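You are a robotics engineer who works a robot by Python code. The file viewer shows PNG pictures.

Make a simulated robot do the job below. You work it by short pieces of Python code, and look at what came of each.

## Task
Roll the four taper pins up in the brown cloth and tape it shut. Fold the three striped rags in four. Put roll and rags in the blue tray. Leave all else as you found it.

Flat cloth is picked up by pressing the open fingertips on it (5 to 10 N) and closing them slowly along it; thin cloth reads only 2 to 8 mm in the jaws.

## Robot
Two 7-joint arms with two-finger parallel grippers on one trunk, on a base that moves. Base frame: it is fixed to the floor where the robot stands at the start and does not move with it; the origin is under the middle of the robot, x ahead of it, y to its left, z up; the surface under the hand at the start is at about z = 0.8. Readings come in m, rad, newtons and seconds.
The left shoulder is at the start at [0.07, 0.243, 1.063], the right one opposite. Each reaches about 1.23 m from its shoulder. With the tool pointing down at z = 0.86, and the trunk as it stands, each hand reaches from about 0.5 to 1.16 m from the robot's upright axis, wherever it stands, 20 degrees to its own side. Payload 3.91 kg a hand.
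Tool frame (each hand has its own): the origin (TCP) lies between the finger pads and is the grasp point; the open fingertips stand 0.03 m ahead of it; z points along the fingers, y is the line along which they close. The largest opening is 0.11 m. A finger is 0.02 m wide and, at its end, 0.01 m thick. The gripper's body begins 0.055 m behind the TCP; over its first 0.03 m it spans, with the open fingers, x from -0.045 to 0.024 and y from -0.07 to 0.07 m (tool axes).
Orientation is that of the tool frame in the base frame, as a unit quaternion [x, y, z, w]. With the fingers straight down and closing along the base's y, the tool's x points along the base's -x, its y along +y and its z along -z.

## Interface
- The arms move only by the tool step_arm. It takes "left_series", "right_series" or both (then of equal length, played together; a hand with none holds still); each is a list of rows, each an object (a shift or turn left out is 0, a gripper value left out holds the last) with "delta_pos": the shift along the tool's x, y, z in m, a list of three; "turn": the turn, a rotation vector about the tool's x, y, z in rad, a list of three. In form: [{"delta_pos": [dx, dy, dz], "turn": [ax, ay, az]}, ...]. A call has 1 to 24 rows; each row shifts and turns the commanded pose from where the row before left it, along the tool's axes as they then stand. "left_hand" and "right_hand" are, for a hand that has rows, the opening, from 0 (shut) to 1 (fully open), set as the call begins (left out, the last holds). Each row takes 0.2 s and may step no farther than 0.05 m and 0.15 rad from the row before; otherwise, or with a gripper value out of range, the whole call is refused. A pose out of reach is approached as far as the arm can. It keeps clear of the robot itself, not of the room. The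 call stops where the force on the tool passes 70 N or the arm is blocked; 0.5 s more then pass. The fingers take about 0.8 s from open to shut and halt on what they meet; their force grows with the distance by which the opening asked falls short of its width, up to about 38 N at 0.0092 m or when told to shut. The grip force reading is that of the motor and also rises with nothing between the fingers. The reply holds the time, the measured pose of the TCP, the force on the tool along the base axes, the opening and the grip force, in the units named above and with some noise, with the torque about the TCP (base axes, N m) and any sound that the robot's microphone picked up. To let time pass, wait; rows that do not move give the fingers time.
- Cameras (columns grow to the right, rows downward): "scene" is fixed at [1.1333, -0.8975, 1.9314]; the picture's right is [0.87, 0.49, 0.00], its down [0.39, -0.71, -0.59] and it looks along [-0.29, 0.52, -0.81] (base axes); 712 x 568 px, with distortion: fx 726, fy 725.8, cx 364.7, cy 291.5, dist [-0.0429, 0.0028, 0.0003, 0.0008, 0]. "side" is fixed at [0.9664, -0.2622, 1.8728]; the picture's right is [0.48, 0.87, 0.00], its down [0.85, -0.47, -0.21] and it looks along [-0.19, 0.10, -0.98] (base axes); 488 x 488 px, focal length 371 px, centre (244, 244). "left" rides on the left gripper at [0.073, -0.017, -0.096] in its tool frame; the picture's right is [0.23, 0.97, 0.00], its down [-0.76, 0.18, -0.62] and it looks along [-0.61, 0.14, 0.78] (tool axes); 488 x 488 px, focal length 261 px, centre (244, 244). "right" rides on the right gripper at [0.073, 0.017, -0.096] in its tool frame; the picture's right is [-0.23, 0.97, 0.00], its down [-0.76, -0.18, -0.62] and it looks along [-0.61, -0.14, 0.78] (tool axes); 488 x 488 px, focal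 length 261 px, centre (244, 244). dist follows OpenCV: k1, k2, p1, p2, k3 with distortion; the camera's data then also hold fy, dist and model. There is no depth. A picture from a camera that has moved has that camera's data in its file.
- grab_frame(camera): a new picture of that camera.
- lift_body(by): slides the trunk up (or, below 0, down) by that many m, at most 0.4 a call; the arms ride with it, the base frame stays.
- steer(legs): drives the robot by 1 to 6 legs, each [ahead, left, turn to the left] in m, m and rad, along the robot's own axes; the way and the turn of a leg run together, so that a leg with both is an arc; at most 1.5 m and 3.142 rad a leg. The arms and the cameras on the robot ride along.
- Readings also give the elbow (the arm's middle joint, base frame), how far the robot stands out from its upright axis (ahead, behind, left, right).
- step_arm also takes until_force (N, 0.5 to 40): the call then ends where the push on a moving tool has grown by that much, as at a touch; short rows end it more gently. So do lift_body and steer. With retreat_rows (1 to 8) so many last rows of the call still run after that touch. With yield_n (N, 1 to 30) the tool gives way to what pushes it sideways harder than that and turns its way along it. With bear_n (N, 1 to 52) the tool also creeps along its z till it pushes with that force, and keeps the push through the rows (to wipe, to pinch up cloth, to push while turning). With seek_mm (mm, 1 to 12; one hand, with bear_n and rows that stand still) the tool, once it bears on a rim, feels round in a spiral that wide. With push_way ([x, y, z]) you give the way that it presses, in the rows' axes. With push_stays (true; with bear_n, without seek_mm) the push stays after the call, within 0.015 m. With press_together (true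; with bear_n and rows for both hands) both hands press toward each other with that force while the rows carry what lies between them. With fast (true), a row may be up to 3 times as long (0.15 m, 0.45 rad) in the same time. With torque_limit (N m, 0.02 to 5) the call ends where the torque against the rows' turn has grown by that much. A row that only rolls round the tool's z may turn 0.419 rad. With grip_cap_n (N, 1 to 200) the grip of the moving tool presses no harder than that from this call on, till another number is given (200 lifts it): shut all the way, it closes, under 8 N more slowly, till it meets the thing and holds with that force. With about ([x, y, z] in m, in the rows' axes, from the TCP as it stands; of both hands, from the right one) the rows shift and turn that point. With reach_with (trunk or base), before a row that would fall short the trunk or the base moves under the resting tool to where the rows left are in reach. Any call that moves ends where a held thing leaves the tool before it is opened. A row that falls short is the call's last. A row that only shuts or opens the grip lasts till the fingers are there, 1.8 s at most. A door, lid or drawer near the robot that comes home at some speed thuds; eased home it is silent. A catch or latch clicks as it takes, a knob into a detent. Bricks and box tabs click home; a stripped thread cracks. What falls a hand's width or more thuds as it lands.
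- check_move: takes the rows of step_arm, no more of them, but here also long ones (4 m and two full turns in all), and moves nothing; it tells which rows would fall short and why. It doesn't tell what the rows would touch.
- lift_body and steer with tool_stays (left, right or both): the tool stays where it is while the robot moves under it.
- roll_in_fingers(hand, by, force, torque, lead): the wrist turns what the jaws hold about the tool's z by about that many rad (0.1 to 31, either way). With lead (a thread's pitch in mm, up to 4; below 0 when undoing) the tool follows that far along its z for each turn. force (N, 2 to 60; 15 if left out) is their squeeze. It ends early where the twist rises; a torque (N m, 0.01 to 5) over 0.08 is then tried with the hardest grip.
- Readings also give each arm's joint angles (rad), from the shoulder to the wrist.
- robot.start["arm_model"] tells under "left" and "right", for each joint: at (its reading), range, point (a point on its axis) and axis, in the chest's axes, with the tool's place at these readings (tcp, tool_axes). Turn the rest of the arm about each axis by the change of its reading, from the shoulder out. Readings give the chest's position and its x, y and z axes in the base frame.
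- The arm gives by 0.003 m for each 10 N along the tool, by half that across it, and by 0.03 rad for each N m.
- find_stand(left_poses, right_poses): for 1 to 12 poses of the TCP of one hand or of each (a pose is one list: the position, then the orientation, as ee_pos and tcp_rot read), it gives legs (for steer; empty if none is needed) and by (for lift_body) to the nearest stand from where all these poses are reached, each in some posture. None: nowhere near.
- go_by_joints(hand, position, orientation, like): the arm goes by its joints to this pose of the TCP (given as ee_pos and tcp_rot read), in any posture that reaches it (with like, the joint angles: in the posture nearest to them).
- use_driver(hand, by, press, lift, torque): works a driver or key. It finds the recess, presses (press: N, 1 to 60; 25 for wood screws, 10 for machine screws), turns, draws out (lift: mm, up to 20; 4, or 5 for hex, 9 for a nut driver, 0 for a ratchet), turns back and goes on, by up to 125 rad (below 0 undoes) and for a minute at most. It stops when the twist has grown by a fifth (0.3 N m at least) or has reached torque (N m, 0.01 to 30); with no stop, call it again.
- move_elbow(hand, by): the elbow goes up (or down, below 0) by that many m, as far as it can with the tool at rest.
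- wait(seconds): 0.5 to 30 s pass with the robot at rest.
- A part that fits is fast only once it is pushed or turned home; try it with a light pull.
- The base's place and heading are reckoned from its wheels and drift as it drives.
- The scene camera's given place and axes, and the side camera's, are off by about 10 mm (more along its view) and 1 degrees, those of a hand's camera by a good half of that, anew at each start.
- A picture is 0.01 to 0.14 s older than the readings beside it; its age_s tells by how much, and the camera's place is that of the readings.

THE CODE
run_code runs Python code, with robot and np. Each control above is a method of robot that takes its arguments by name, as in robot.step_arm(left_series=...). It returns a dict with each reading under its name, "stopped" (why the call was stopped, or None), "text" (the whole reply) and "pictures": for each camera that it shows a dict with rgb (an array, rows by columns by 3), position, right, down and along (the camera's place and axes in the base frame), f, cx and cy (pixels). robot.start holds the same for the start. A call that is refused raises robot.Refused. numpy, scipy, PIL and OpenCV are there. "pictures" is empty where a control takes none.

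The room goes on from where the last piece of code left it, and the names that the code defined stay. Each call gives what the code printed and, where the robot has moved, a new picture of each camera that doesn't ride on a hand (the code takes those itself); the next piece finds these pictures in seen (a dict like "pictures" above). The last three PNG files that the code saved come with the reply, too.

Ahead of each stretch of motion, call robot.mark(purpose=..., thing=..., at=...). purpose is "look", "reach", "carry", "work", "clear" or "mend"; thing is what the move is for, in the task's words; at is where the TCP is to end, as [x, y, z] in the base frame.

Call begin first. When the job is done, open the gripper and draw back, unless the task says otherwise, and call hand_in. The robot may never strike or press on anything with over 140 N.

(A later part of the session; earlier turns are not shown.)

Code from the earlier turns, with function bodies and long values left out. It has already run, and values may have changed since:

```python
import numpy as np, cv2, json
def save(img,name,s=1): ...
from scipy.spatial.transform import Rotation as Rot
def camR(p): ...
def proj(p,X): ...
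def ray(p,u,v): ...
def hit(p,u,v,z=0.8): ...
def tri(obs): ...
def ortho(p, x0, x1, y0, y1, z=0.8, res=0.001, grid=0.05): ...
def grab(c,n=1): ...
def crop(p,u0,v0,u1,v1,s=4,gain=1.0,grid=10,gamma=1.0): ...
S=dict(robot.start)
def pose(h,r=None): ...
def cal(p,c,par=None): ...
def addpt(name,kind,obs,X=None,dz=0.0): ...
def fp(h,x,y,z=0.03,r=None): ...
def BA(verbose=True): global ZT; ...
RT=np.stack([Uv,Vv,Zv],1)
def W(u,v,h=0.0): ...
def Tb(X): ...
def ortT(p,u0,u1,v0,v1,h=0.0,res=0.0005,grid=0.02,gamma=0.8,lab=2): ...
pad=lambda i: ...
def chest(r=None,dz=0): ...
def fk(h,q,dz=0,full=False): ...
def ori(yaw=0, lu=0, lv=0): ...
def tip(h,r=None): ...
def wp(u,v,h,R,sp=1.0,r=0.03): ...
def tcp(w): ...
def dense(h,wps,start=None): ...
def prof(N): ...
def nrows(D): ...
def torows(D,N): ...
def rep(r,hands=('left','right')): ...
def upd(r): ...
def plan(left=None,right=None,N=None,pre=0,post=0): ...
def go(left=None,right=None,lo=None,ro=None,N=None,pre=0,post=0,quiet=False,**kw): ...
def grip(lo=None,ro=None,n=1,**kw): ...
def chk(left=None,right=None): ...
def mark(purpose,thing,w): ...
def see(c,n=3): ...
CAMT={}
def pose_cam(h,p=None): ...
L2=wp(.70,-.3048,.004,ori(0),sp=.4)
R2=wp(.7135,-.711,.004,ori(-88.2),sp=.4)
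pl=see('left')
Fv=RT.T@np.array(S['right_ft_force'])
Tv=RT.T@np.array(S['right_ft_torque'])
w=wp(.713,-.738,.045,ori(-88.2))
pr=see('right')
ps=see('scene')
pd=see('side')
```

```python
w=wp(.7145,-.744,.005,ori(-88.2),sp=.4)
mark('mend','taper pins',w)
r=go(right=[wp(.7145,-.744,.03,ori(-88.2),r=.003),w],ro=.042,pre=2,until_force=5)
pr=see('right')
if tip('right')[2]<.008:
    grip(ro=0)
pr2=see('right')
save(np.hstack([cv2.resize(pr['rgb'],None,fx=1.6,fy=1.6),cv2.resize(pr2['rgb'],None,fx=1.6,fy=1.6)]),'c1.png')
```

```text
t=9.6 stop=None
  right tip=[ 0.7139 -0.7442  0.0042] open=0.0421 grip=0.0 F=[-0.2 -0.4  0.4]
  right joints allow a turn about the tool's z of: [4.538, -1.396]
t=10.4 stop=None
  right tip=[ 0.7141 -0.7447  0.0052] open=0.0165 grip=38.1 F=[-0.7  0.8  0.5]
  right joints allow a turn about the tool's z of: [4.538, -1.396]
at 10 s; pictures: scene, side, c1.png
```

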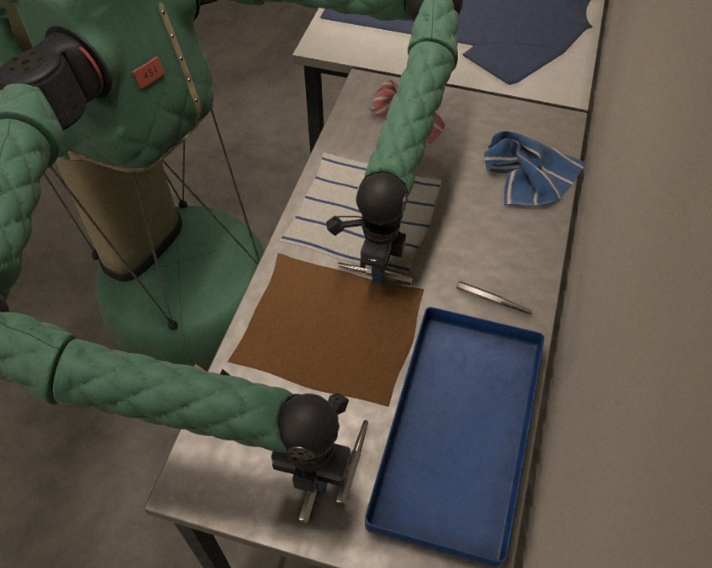

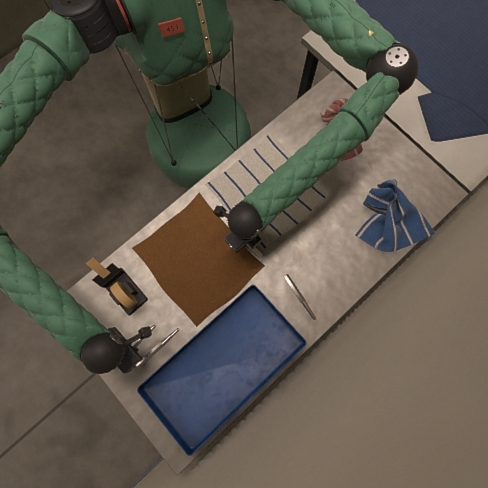

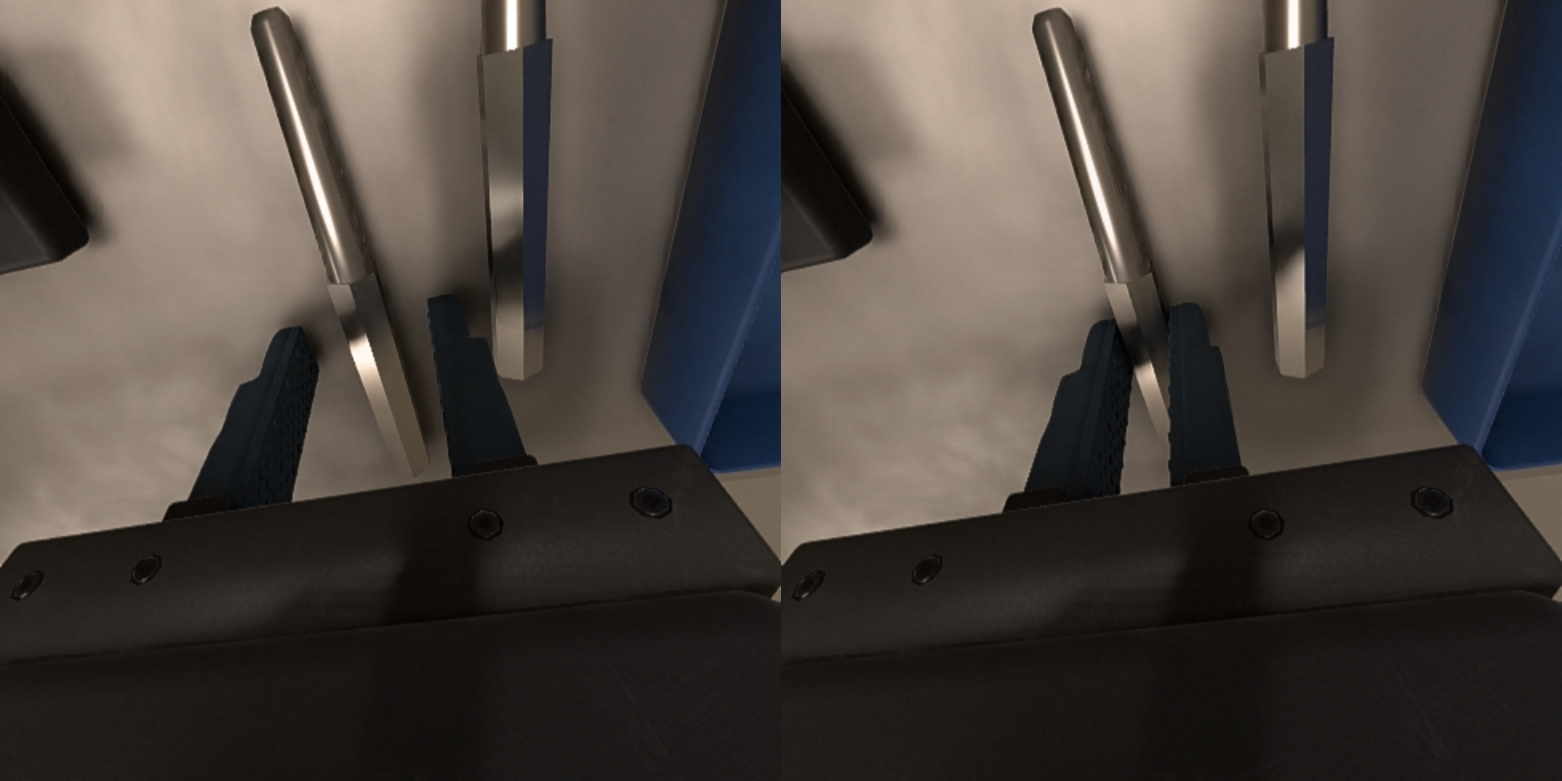

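```python
UR,UF,VG=0.6235,0.6535,-0.454
wl=wp(UR,VG,.008,ori(-90),sp=.3)
mark('carry','taper pins',wl)
r=go(left=[wp(.70,-.305,.06,ori(-3),sp=.7),wp(UR,VG,.06,ori(-90)),wp(UR,VG,.025,ori(-90),sp=.7,r=0),wl],
     right=[wp(.714,-.745,.07,ori(-88.2),sp=.7),wp(.705,-.67,.07,ori(-90))])
pl=see('left'); pr=see('right')
save(np.hstack([cv2.resize(pl['rgb'],None,fx=1.6,fy=1.6),cv2.resize(pr['rgb'],None,fx=1.6,fy=1.6)]),'c1.png')
print(S['left_ft_torque'],S['right_ft_torque'])
```

```text
t=14.1 stop=None
  left tip=[ 0.6229 -0.4542  0.0071] open=0.0165 grip=38.0 F=[ 0.2  0.3 -1.6]
  right tip=[ 0.7053 -0.6699  0.0699] open=0.0165 grip=37.8 F=[-0.3 -0.3 -1.7]
  left joints allow a turn about the tool's z of: [2.967, -2.793] | right joints allow a turn about the tool's z of: [4.363, -1.571]
[-0.05, 0.01, 0.02] [0.04, -0.04, 0.0]
at 14 s; pictures: scene, side, c1.png
```

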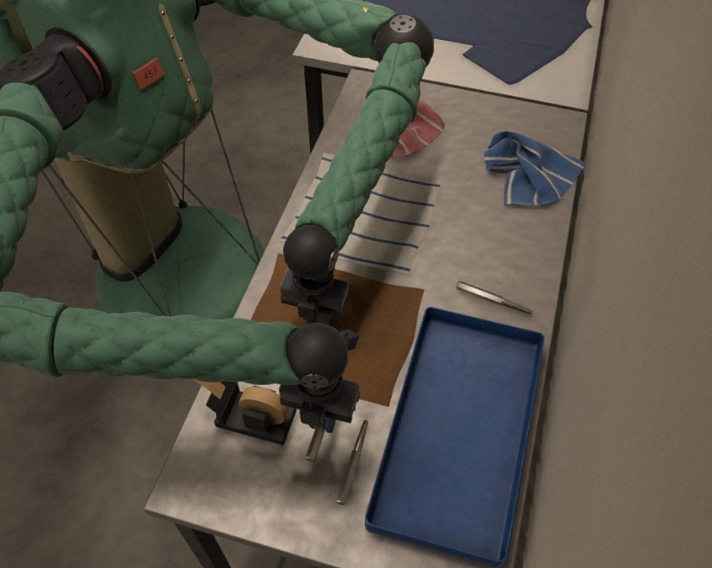

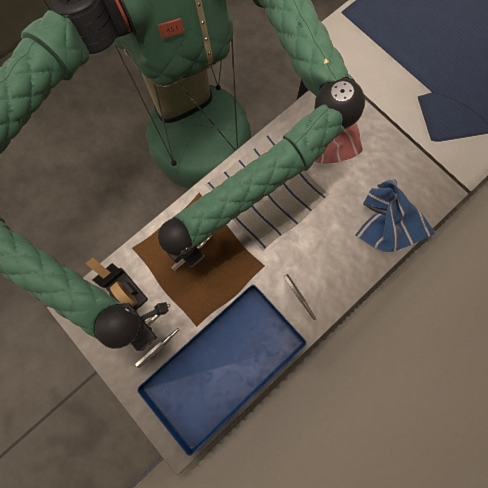

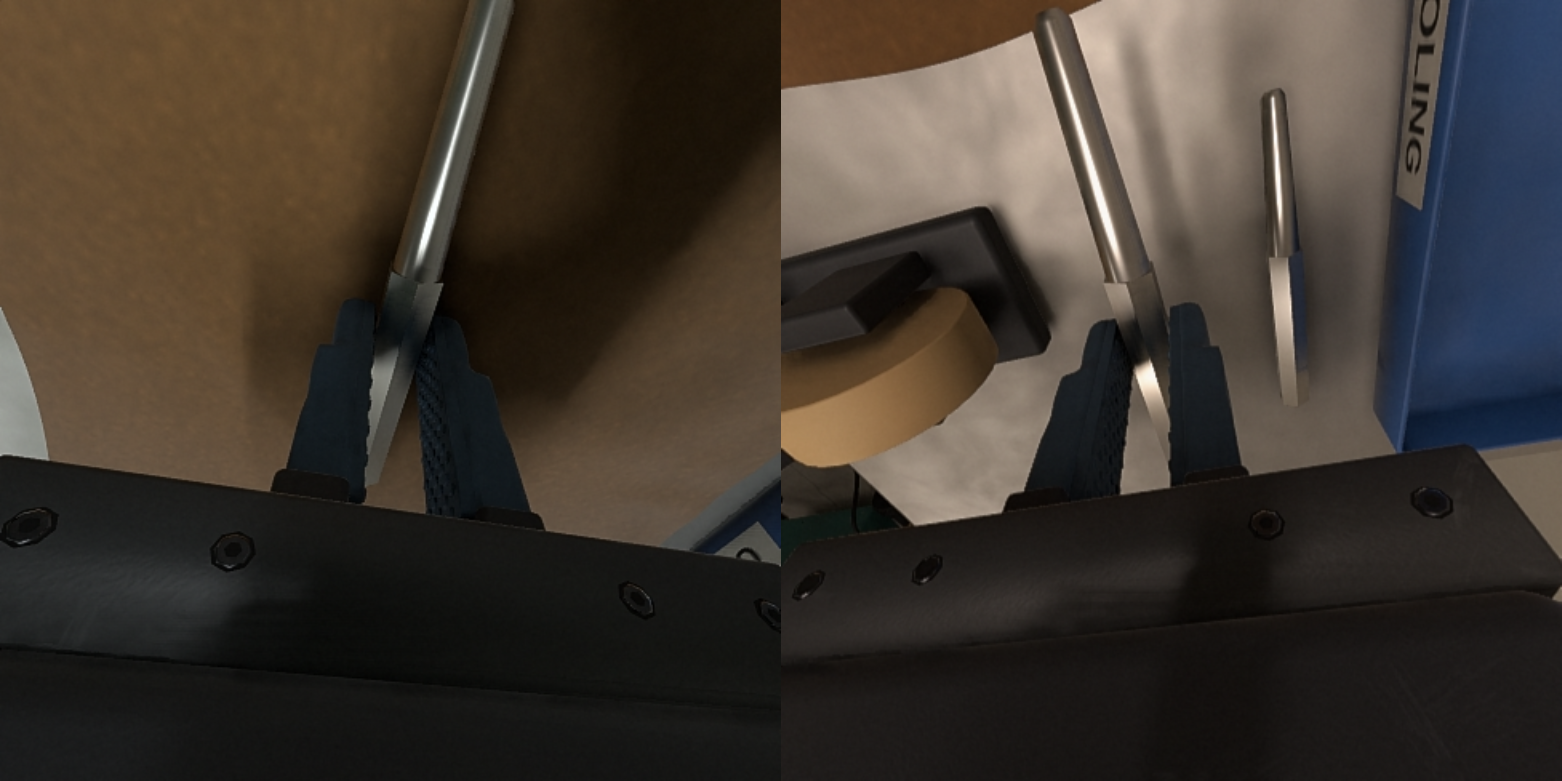

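```python
mark('carry','taper pins',wp(UR,VG,.0055,ori(-90)))
go(left=[wp(UR,VG,.0055,ori(-90))],lo=.024,post=1)
wl=wp(.919,-.299,.045,ori(-188.8)); wr=wp(UF,VG,.04,ori(-90))
mark('carry','taper pins',wr)
a=plan(left=[wp(UR,VG,.075,ori(-90),sp=.8),wp(.90,-.30,.10,ori(-180),r=.04),wl]); nl=len(a['left_series'])
b=plan(right=[wp(UF+.005,VG-.01,.07,ori(-90)),wr],N=nl-6,pre=6)
print(nl,len(b['right_series']))
r=upd(robot.step_arm(**a,**b)); rep(r)
pl=see('left'); pr=see('right')
save(np.hstack([cv2.resize(pl['rgb'],None,fx=1.6,fy=1.6),cv2.resize(pr['rgb'],None,fx=1.6,fy=1.6)]),'c1.png')
save(np.hstack([ortT(pl,.83,1.03,-.36,-.24,h=.009,res=.00025,grid=.01),ortT(pr,.54,.74,-.55,-.35,h=.011,res=.00025,grid=.01)]),'c2.png')
```

```text
t=15.2 stop=None
  left tip=[ 0.6245 -0.4536  0.0056] open=0.0243 grip=0.1 F=[0.8 0.3 0.1]
  left joints allow a turn about the tool's z of: [2.967, -3.142]
16 16
t=18.9 stop=None
  left tip=[ 0.9178 -0.2982  0.0429] open=0.0243 grip=0.1 F=[-0.   0.7 -0.3]
  right tip=[ 0.6535 -0.4542  0.0398] open=0.0165 grip=38.2 F=[-0.1 -0.3 -1.6]
  left joints allow a turn about the tool's z of: [0.698, -5.236] | right joints allow a turn about the tool's z of: [3.84, -2.094]
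at 19 s; pictures: scene, side, c1.png, c2.png
```

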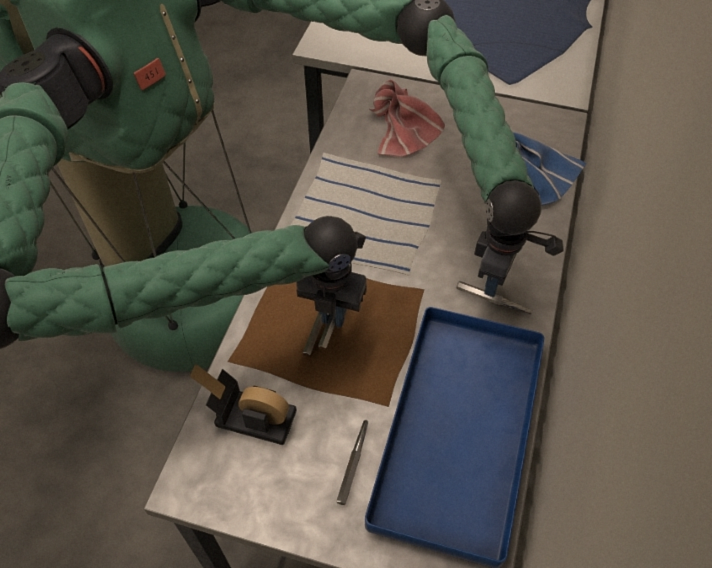

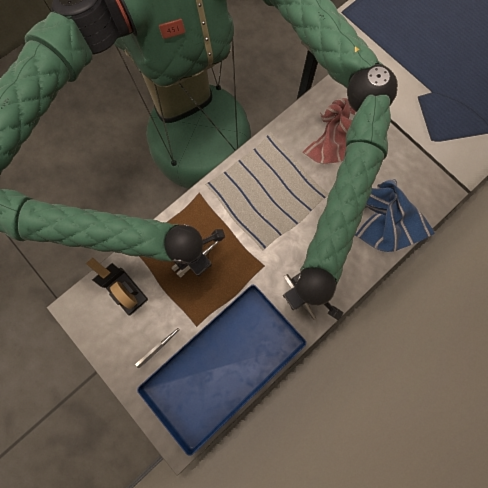

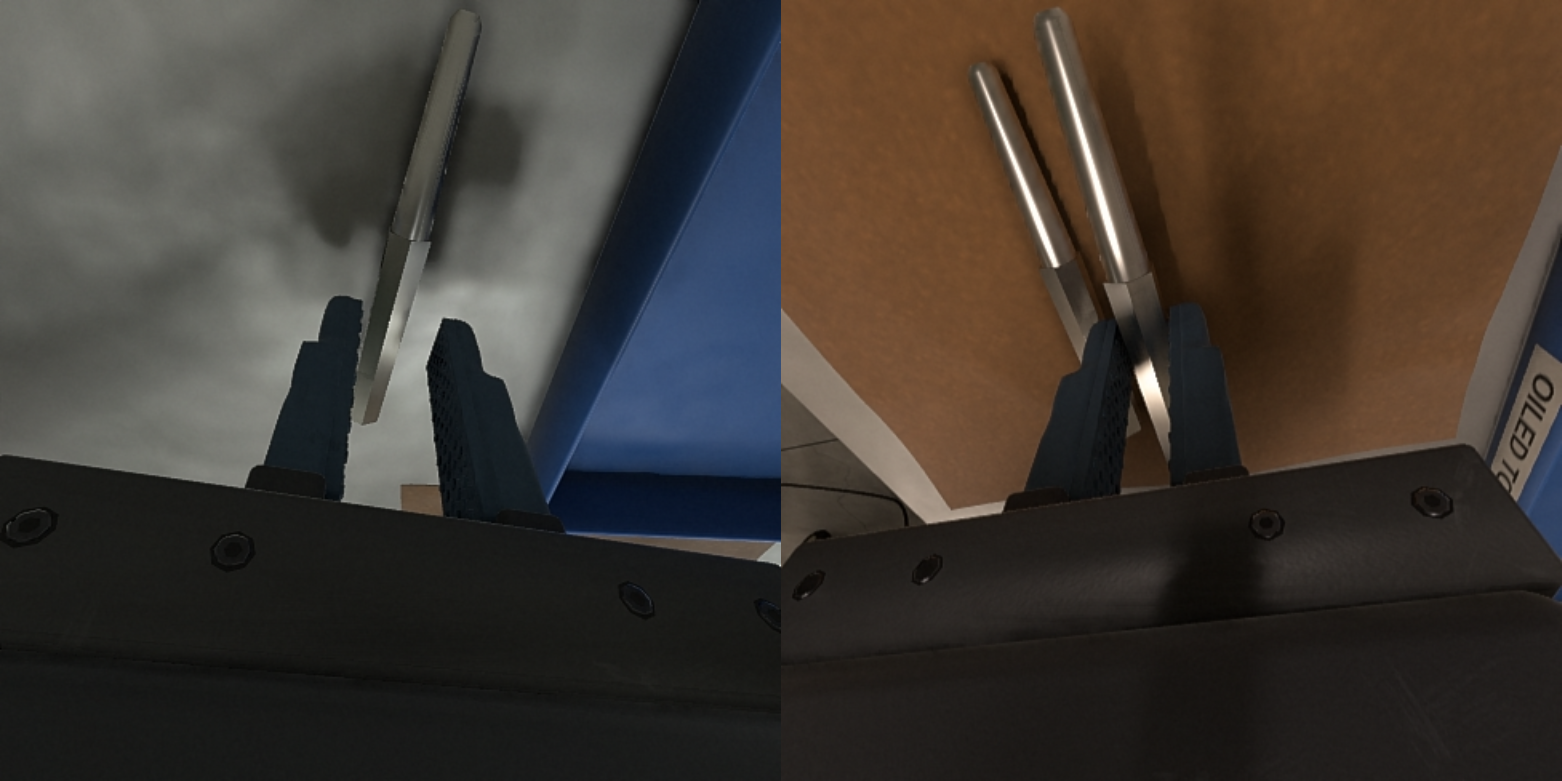

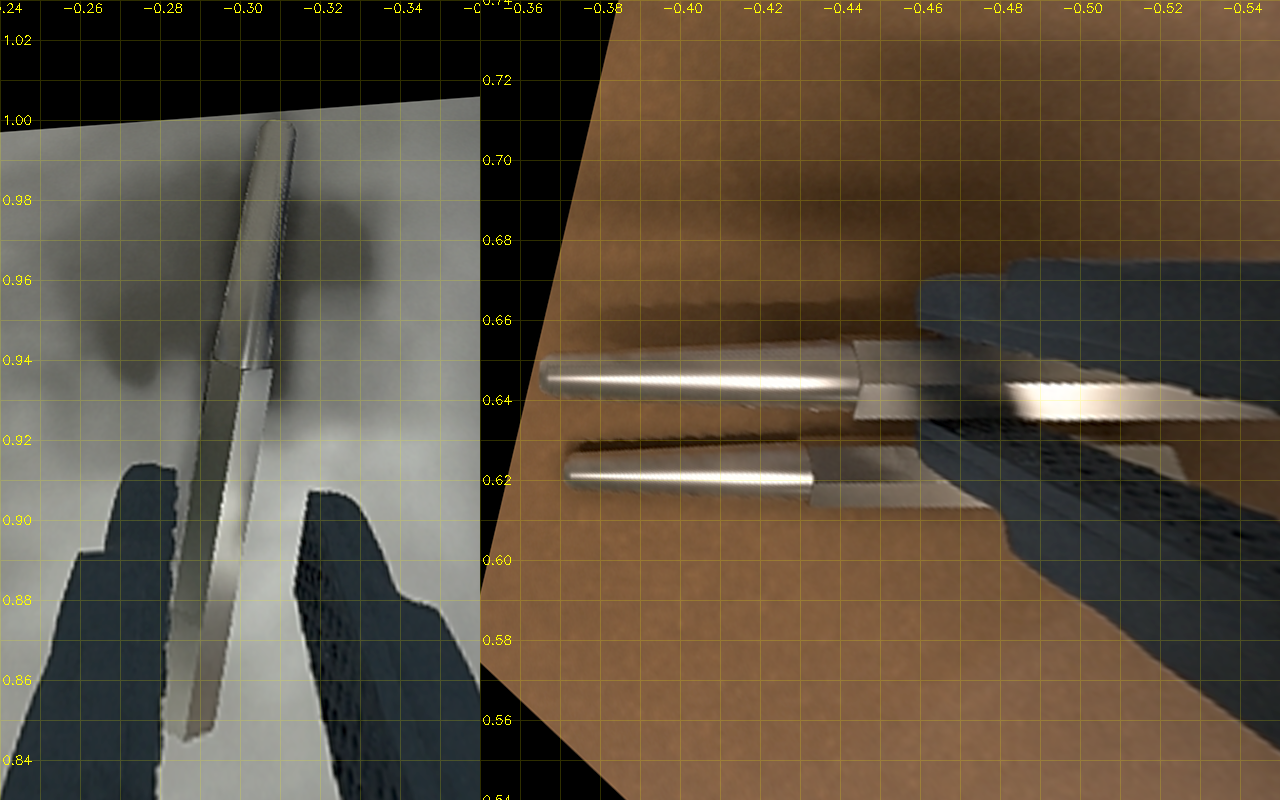

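```python
wl=wp(.916,-.297,.005,ori(-188.8),sp=.4); wr=wp(.653,VG,.0065,ori(-90),sp=.4)
mark('carry','taper pins',wr)
r=go(left=[wl],right=[wr],lo=.042,until_force=5)
if not r['stopped']:
    grip(lo=0,ro=.0215)
pl=see('left'); pr=see('right')
save(np.hstack([cv2.resize(pl['rgb'],None,fx=1.6,fy=1.6),cv2.resize(pr['rgb'],None,fx=1.6,fy=1.6)]),'c1.png')
```

```text
t=21.4 stop=None
  left tip=[ 0.9156 -0.2968  0.0055] open=0.0424 grip=0.2 F=[0.3 0.1 0.2]
  right tip=[ 0.6527 -0.4536  0.0064] open=0.0165 grip=37.9 F=[-0.3 -0.2 -1.3]
  left joints allow a turn about the tool's z of: [0.698, -5.236] | right joints allow a turn about the tool's z of: [3.84, -2.094]
t=22.4 stop=None
  left tip=[ 0.9159 -0.2965  0.0059] open=0.0165 grip=37.9 F=[-0.7  0.2  0.2]
  right tip=[ 0.6535 -0.454   0.0064] open=0.0213 grip=0.0 F=[-0.2  0.1  0.2]
  left joints allow a turn about the tool's z of: [0.698, -5.236] | right joints allow a turn about the tool's z of: [3.84, -2.094]
at 22 s; pictures: scene, side, c1.png
```

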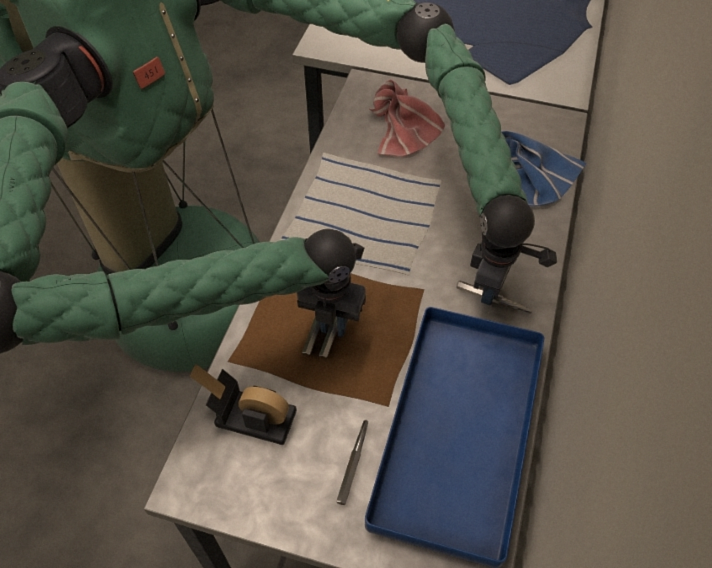

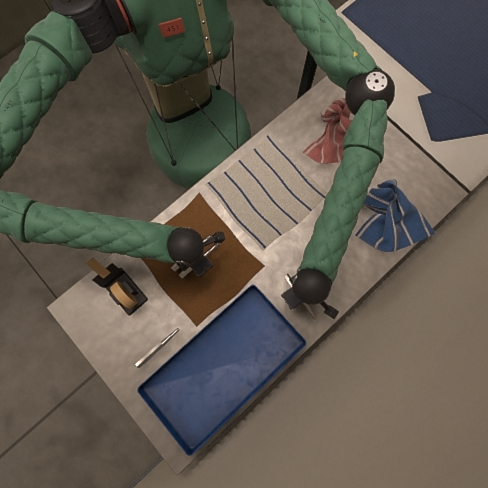

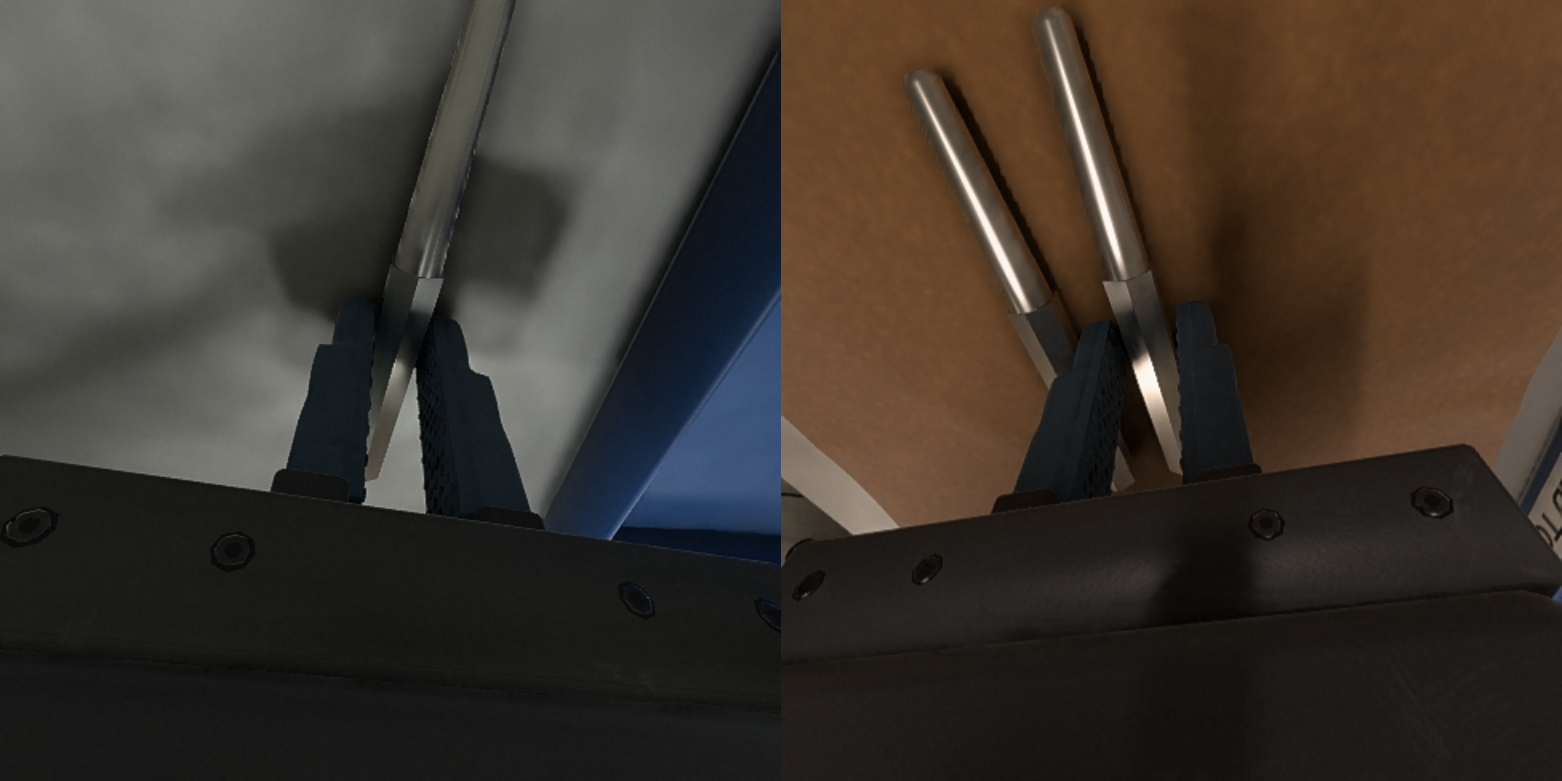

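```python
wl=wp(UR,VG,.055,ori(-90)); wr=wp(.7632,-.70,.045,ori(-89.6))
mark('carry','taper pins',wl)
r=go(left=[wp(.914,-.297,.09,ori(-186),sp=.8),wp(UR+.01,VG+.01,.09,ori(-92)),wl],
     right=[wp(.6535,VG,.08,ori(-90),sp=.7),wp(.76,-.69,.085,ori(-89.6)),wr])
pl=see('left'); pr=see('right'); ps=see('scene')
save(np.hstack([cv2.resize(pl['rgb'],None,fx=1.6,fy=1.6),cv2.resize(pr['rgb'],None,fx=1.6,fy=1.6)]),'c1.png')
save(np.hstack([ortT(pl,.54,.74,-.55,-.35,h=.011,res=.00025,grid=.01),ortT(pr,.66,.86,-.80,-.60,h=.009,res=.00025,grid=.01)]),'c2.png')
```

```text
t=26.1 stop=None
  left tip=[ 0.6233 -0.4543  0.0551] open=0.0165 grip=37.7 F=[ 0.   0.1 -1.4]
  right tip=[ 0.7622 -0.7003  0.0449] open=0.0213 grip=0.1 F=[ 0.3 -0.1  0.3]
  left joints allow a turn about the tool's z of: [2.967, -2.967] | right joints allow a turn about the tool's z of: [4.363, -1.571]
at 26 s; pictures: scene, side, c1.png, c2.png
```

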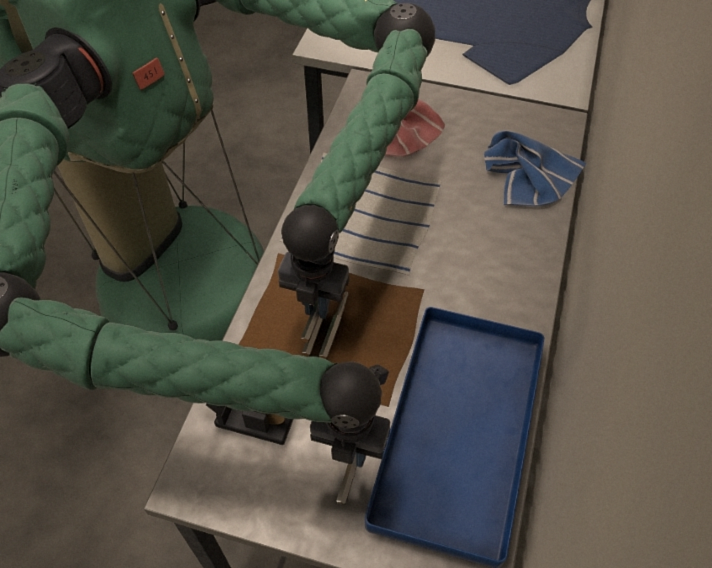

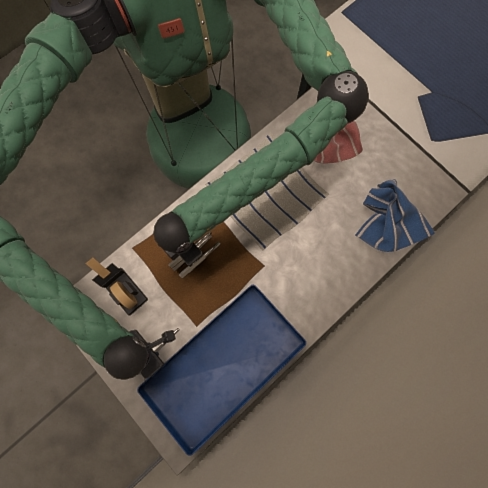

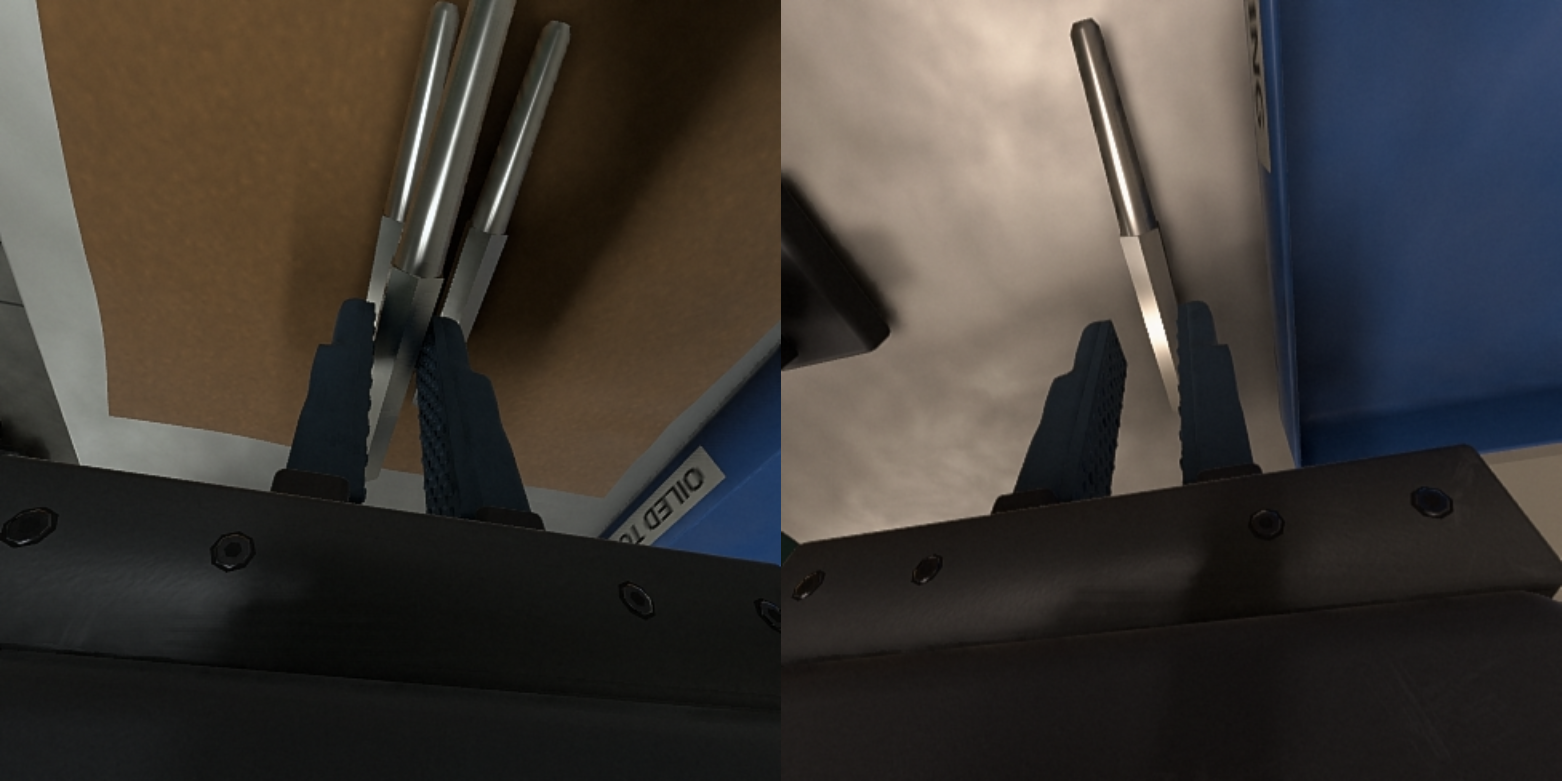

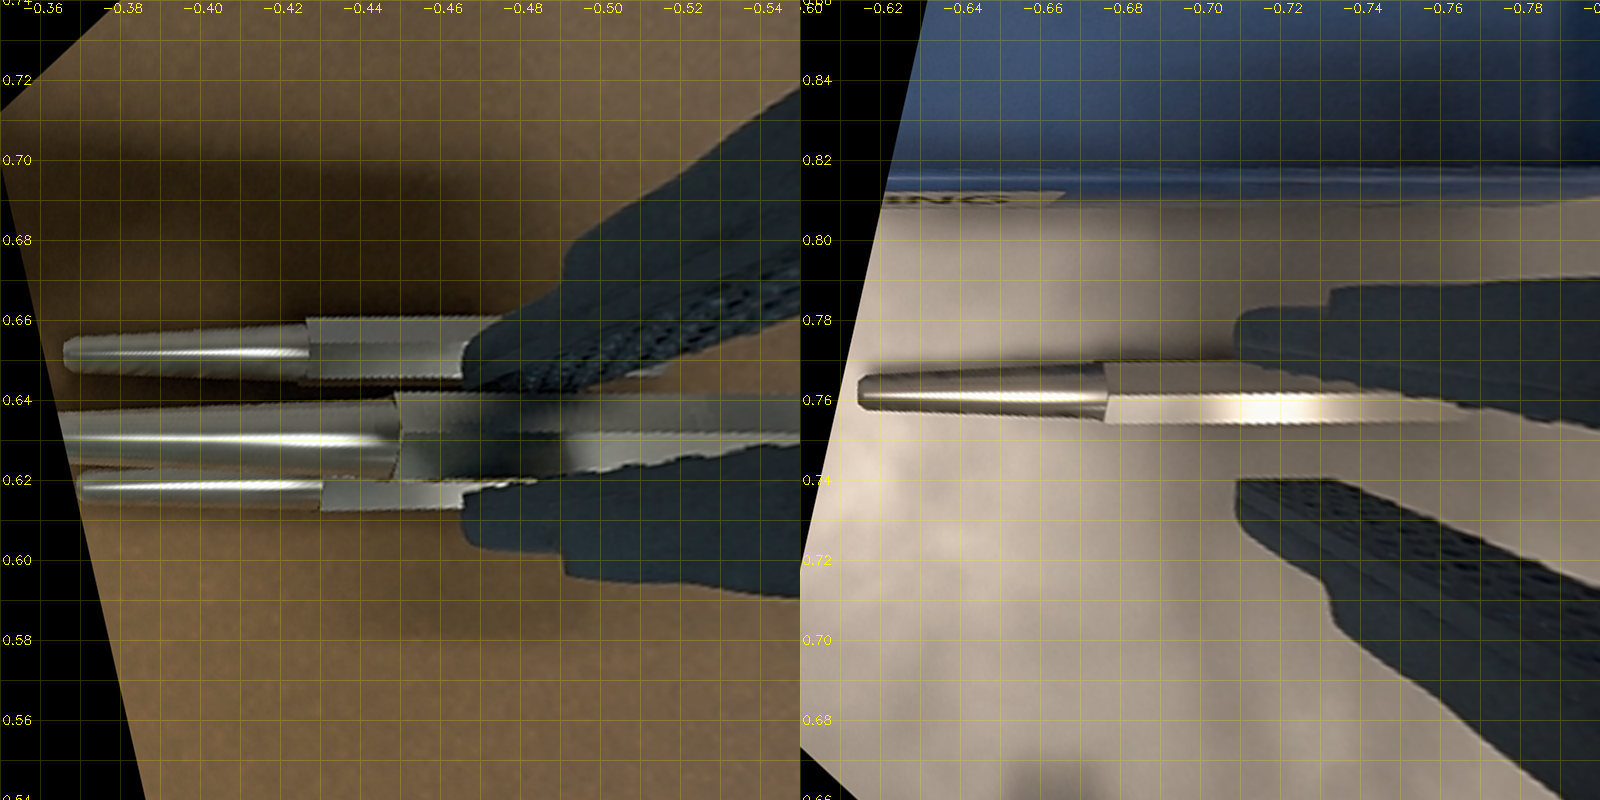

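```python
wl=wp(.621,-.453,.0245,ori(-90),sp=.4); wr=wp(.762,-.699,.005,ori(-89.6),sp=.4)
mark('carry','taper pins',wl)
r=go(left=[wp(.621,-.453,.04,ori(-90),r=.005),wl],right=[wr],ro=.04,until_force=5)
pl=see('left'); pr=see('right')
save(np.hstack([cv2.resize(pl['rgb'],None,fx=1.6,fy=1.6),cv2.resize(pr['rgb'],None,fx=1.6,fy=1.6)]),'c1.png')
```

```text
t=28.3 stop=None
  left tip=[ 0.621  -0.4534  0.0241] open=0.0165 grip=37.9 F=[-0.2  0.2 -2. ]
  right tip=[ 0.7616 -0.6988  0.0048] open=0.0405 grip=0.1 F=[-0.1 -0.2  0.2]
  left joints allow a turn about the tool's z of: [2.967, -2.793] | right joints allow a turn about the tool's z of: [4.363, -1.571]
at 28 s; pictures: scene, side, c1.png
```

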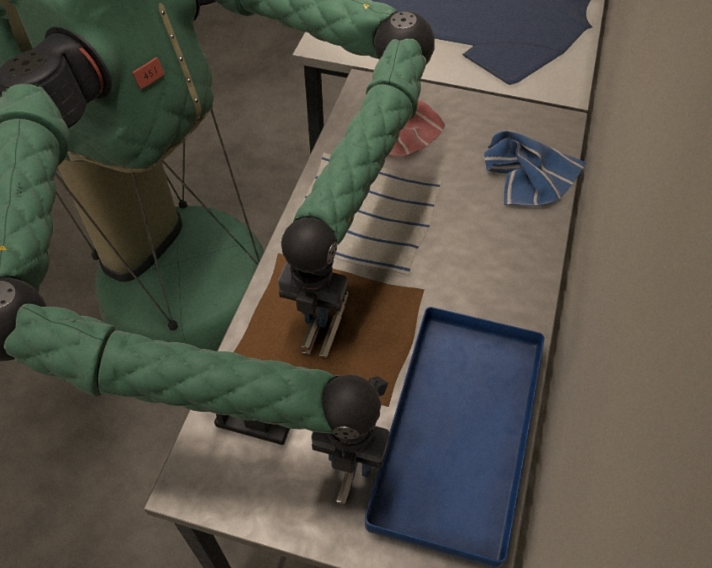

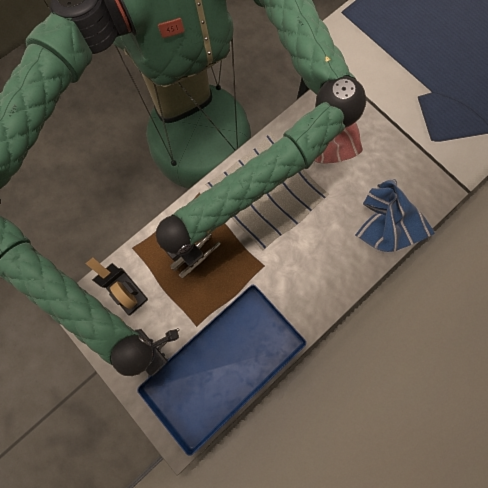

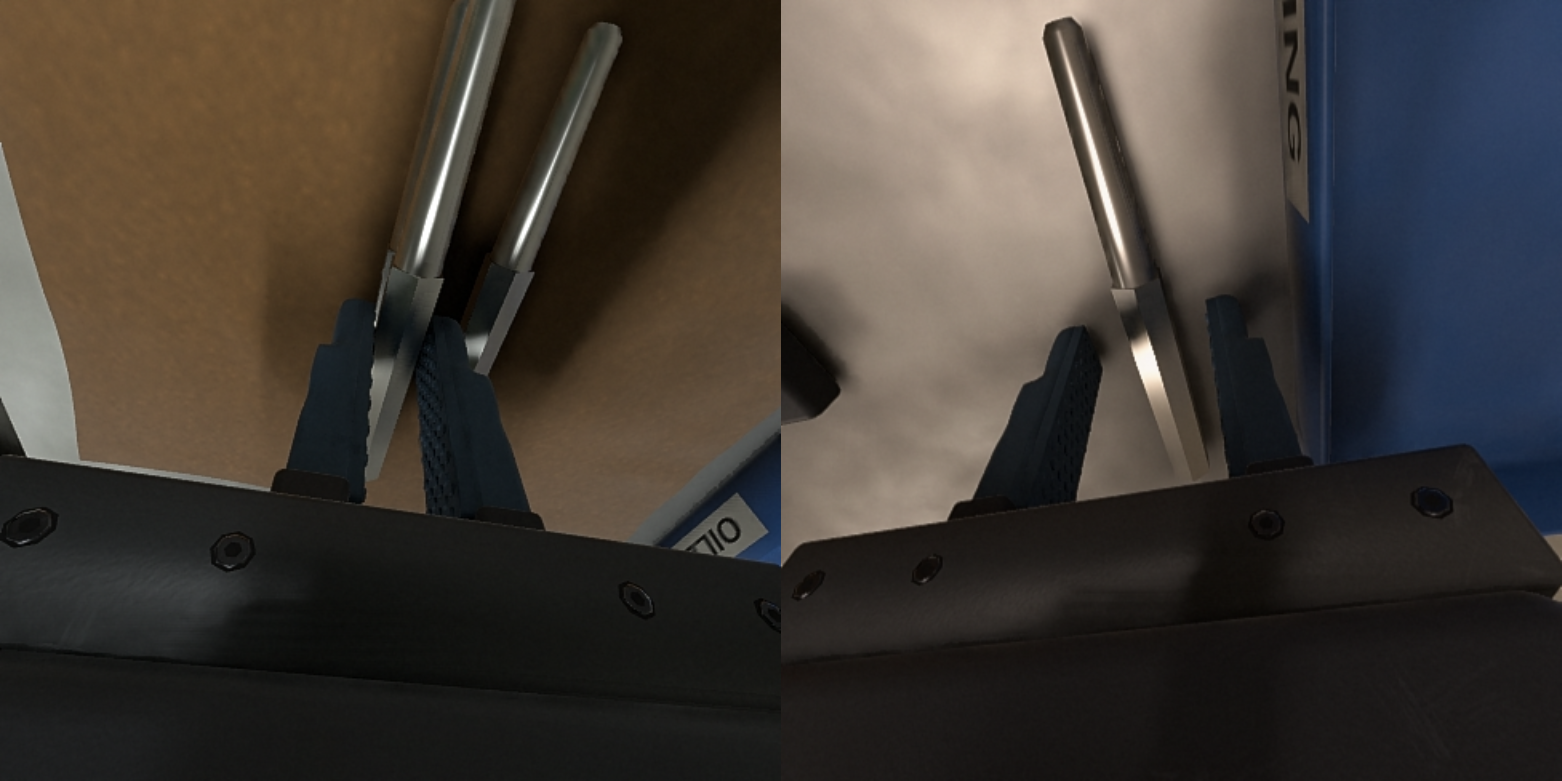

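```python
r=go(left=[wp(.621,-.453,.0205,ori(-90),sp=.04)],ro=0,until_force=3,post=1)
print(S['left_ft_torque'])
pl=see('left')
save(cv2.resize(pl['rgb'],None,fx=2,fy=2),'c1.png')
```

```text
t=29.2 stop=None
  left tip=[ 0.6215 -0.4531  0.0215] open=0.0165 grip=38.3 F=[ 0.   0.2 -1.1]
  right tip=[ 0.7621 -0.6989  0.0045] open=0.0165 grip=38.0 F=[ 0.  -0.4  0. ]
  left joints allow a turn about the tool's z of: [2.967, -2.793] | right joints allow a turn about the tool's z of: [4.363, -1.571]
[-0.03, 0.02, 0.01]
at 29 s; pictures: scene, side, c1.png
```

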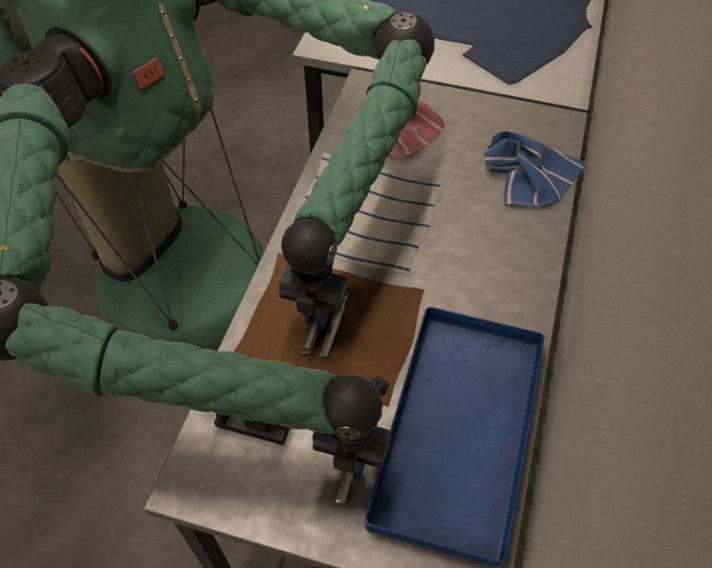

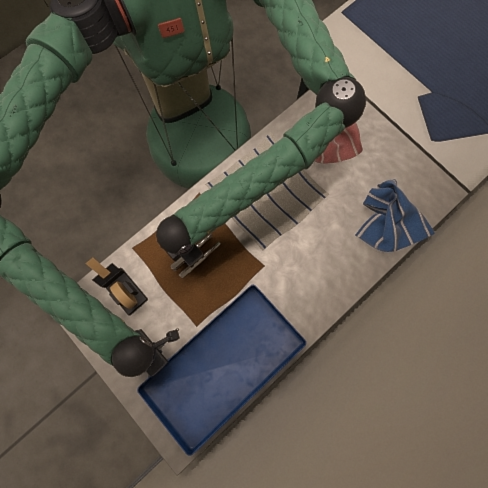

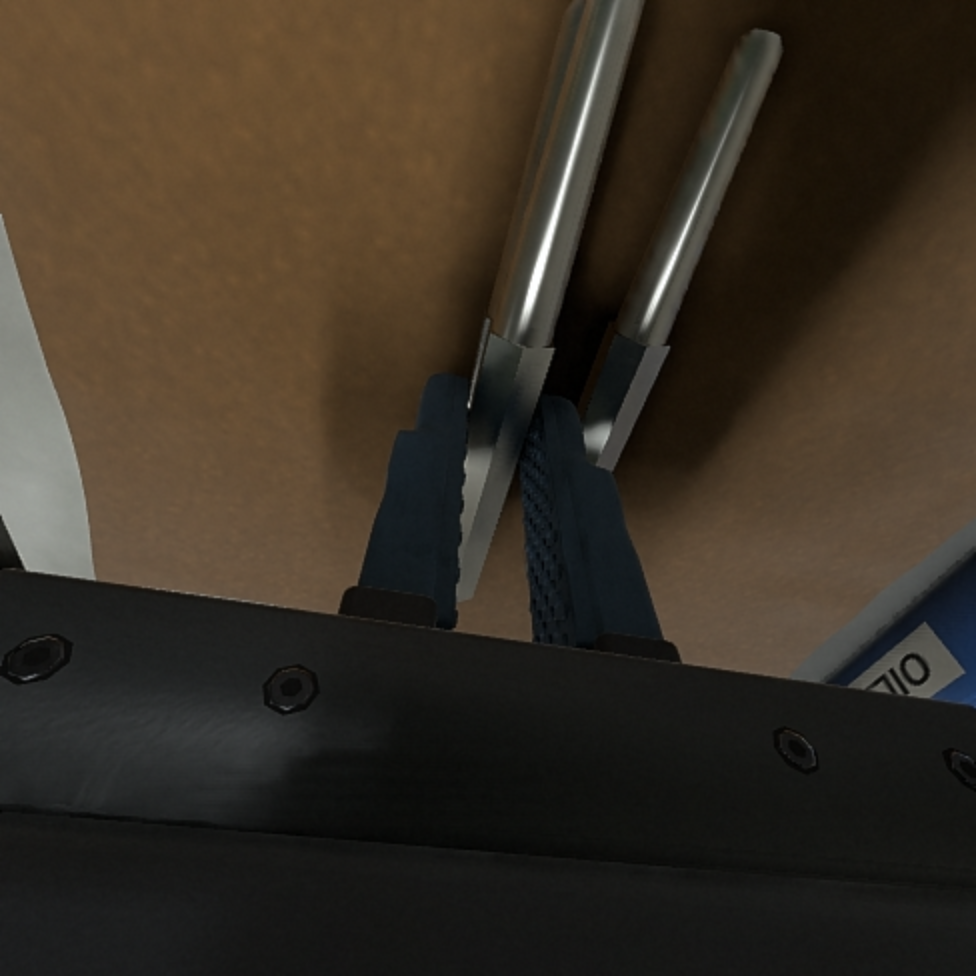

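```python
mark('carry','taper pins',wp(.621,-.453,.0205,ori(-90)))
go(left=[wp(.621,-.453,.0205,ori(-90))],lo=.025,post=1)
pl=see('left')
save(cv2.resize(pl['rgb'],None,fx=2,fy=2),'c1.png')
wl=wp(.52,-.335,.06,ori(-90)); wr=wp(.653,-.453,.06,ori(-90))
a=plan(left=[wp(.621,-.453,.075,ori(-90),sp=.7),wl],N=8,post=4); 
b=plan(right=[wp(.762,-.699,.08,ori(-89.6),sp=.8),wp(.66,-.465,.085,ori(-90)),wr],N=12)
print(len(a['left_series']),len(b['right_series']))
print(robot.check_move(**a,**b)['text'])
```

```text
t=29.9 stop=None
  left tip=[ 0.6204 -0.453   0.0192] open=0.0254 grip=0.1 F=[-0.1  0.2 -0.1]
  left joints allow a turn about the tool's z of: [2.967, -3.142]
12 12
every row is in reach
at 30 s; pictures: scene, side, c1.png
```

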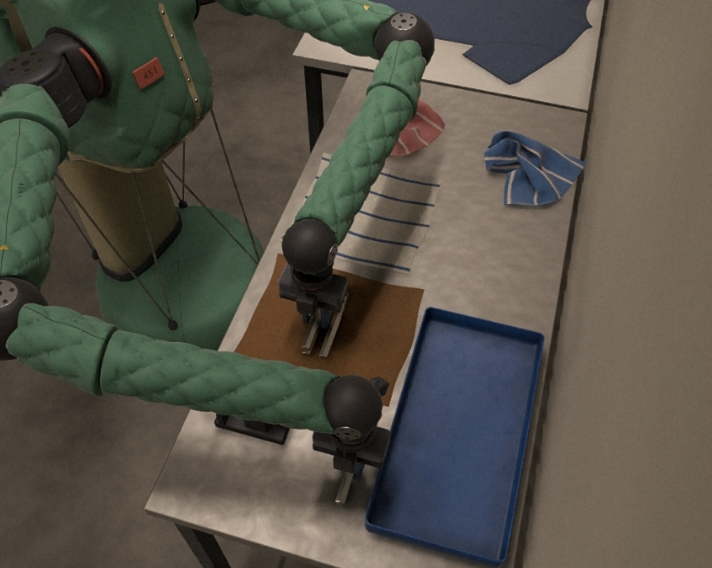

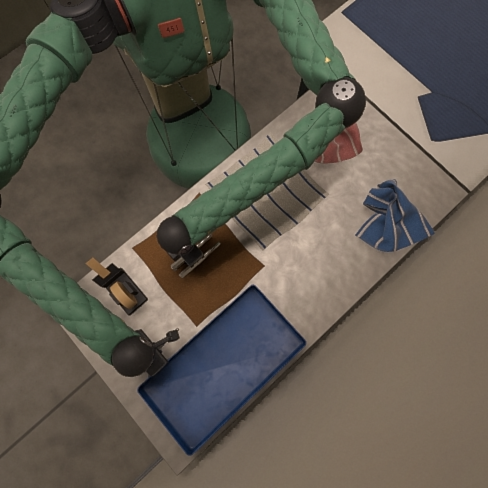

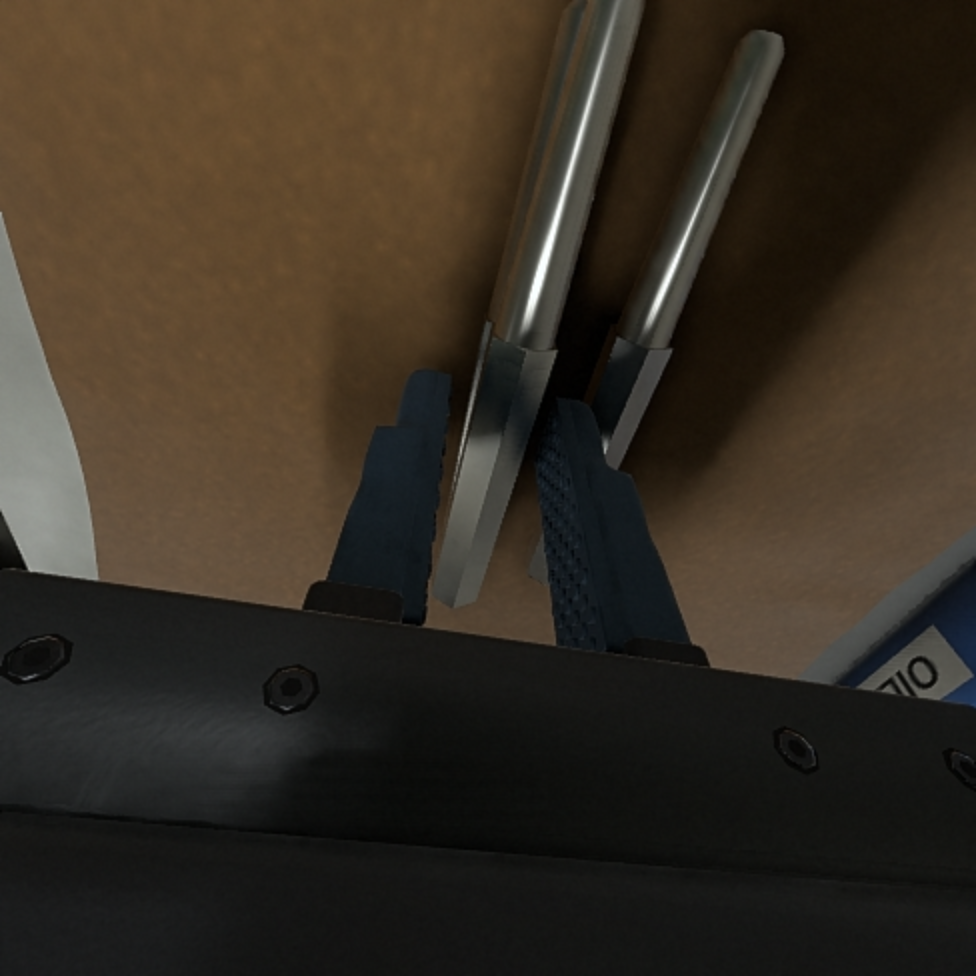

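```python
mark('carry','taper pins',wr)
r=upd(robot.step_arm(**a,**b)); rep(r)
pl=see('left'); pr=see('right')
save(np.hstack([cv2.resize(pl['rgb'],None,fx=1.6,fy=1.6),cv2.resize(pr['rgb'],None,fx=1.6,fy=1.6)]),'c1.png')
save(np.hstack([ortT(pr,.54,.74,-.55,-.35,h=.010,res=.00025,grid=.01),ortT(pl,.46,.66,-.50,-.30,h=.002,res=.00025,grid=.01)]),'c2.png')
```

```text
t=32.7 stop=None
  left tip=[ 0.5199 -0.3349  0.0601] open=0.0254 grip=0.1 F=[0.5 0.3 0.4]
  right tip=[ 0.6522 -0.4533  0.0594] open=0.0165 grip=38.3 F=[-0.9  0.1 -1.9]
  left joints allow a turn about the tool's z of: [3.316, -2.618] | right joints allow a turn about the tool's z of: [3.84, -2.094]
at 33 s; pictures: scene, side, c1.png, c2.png
```

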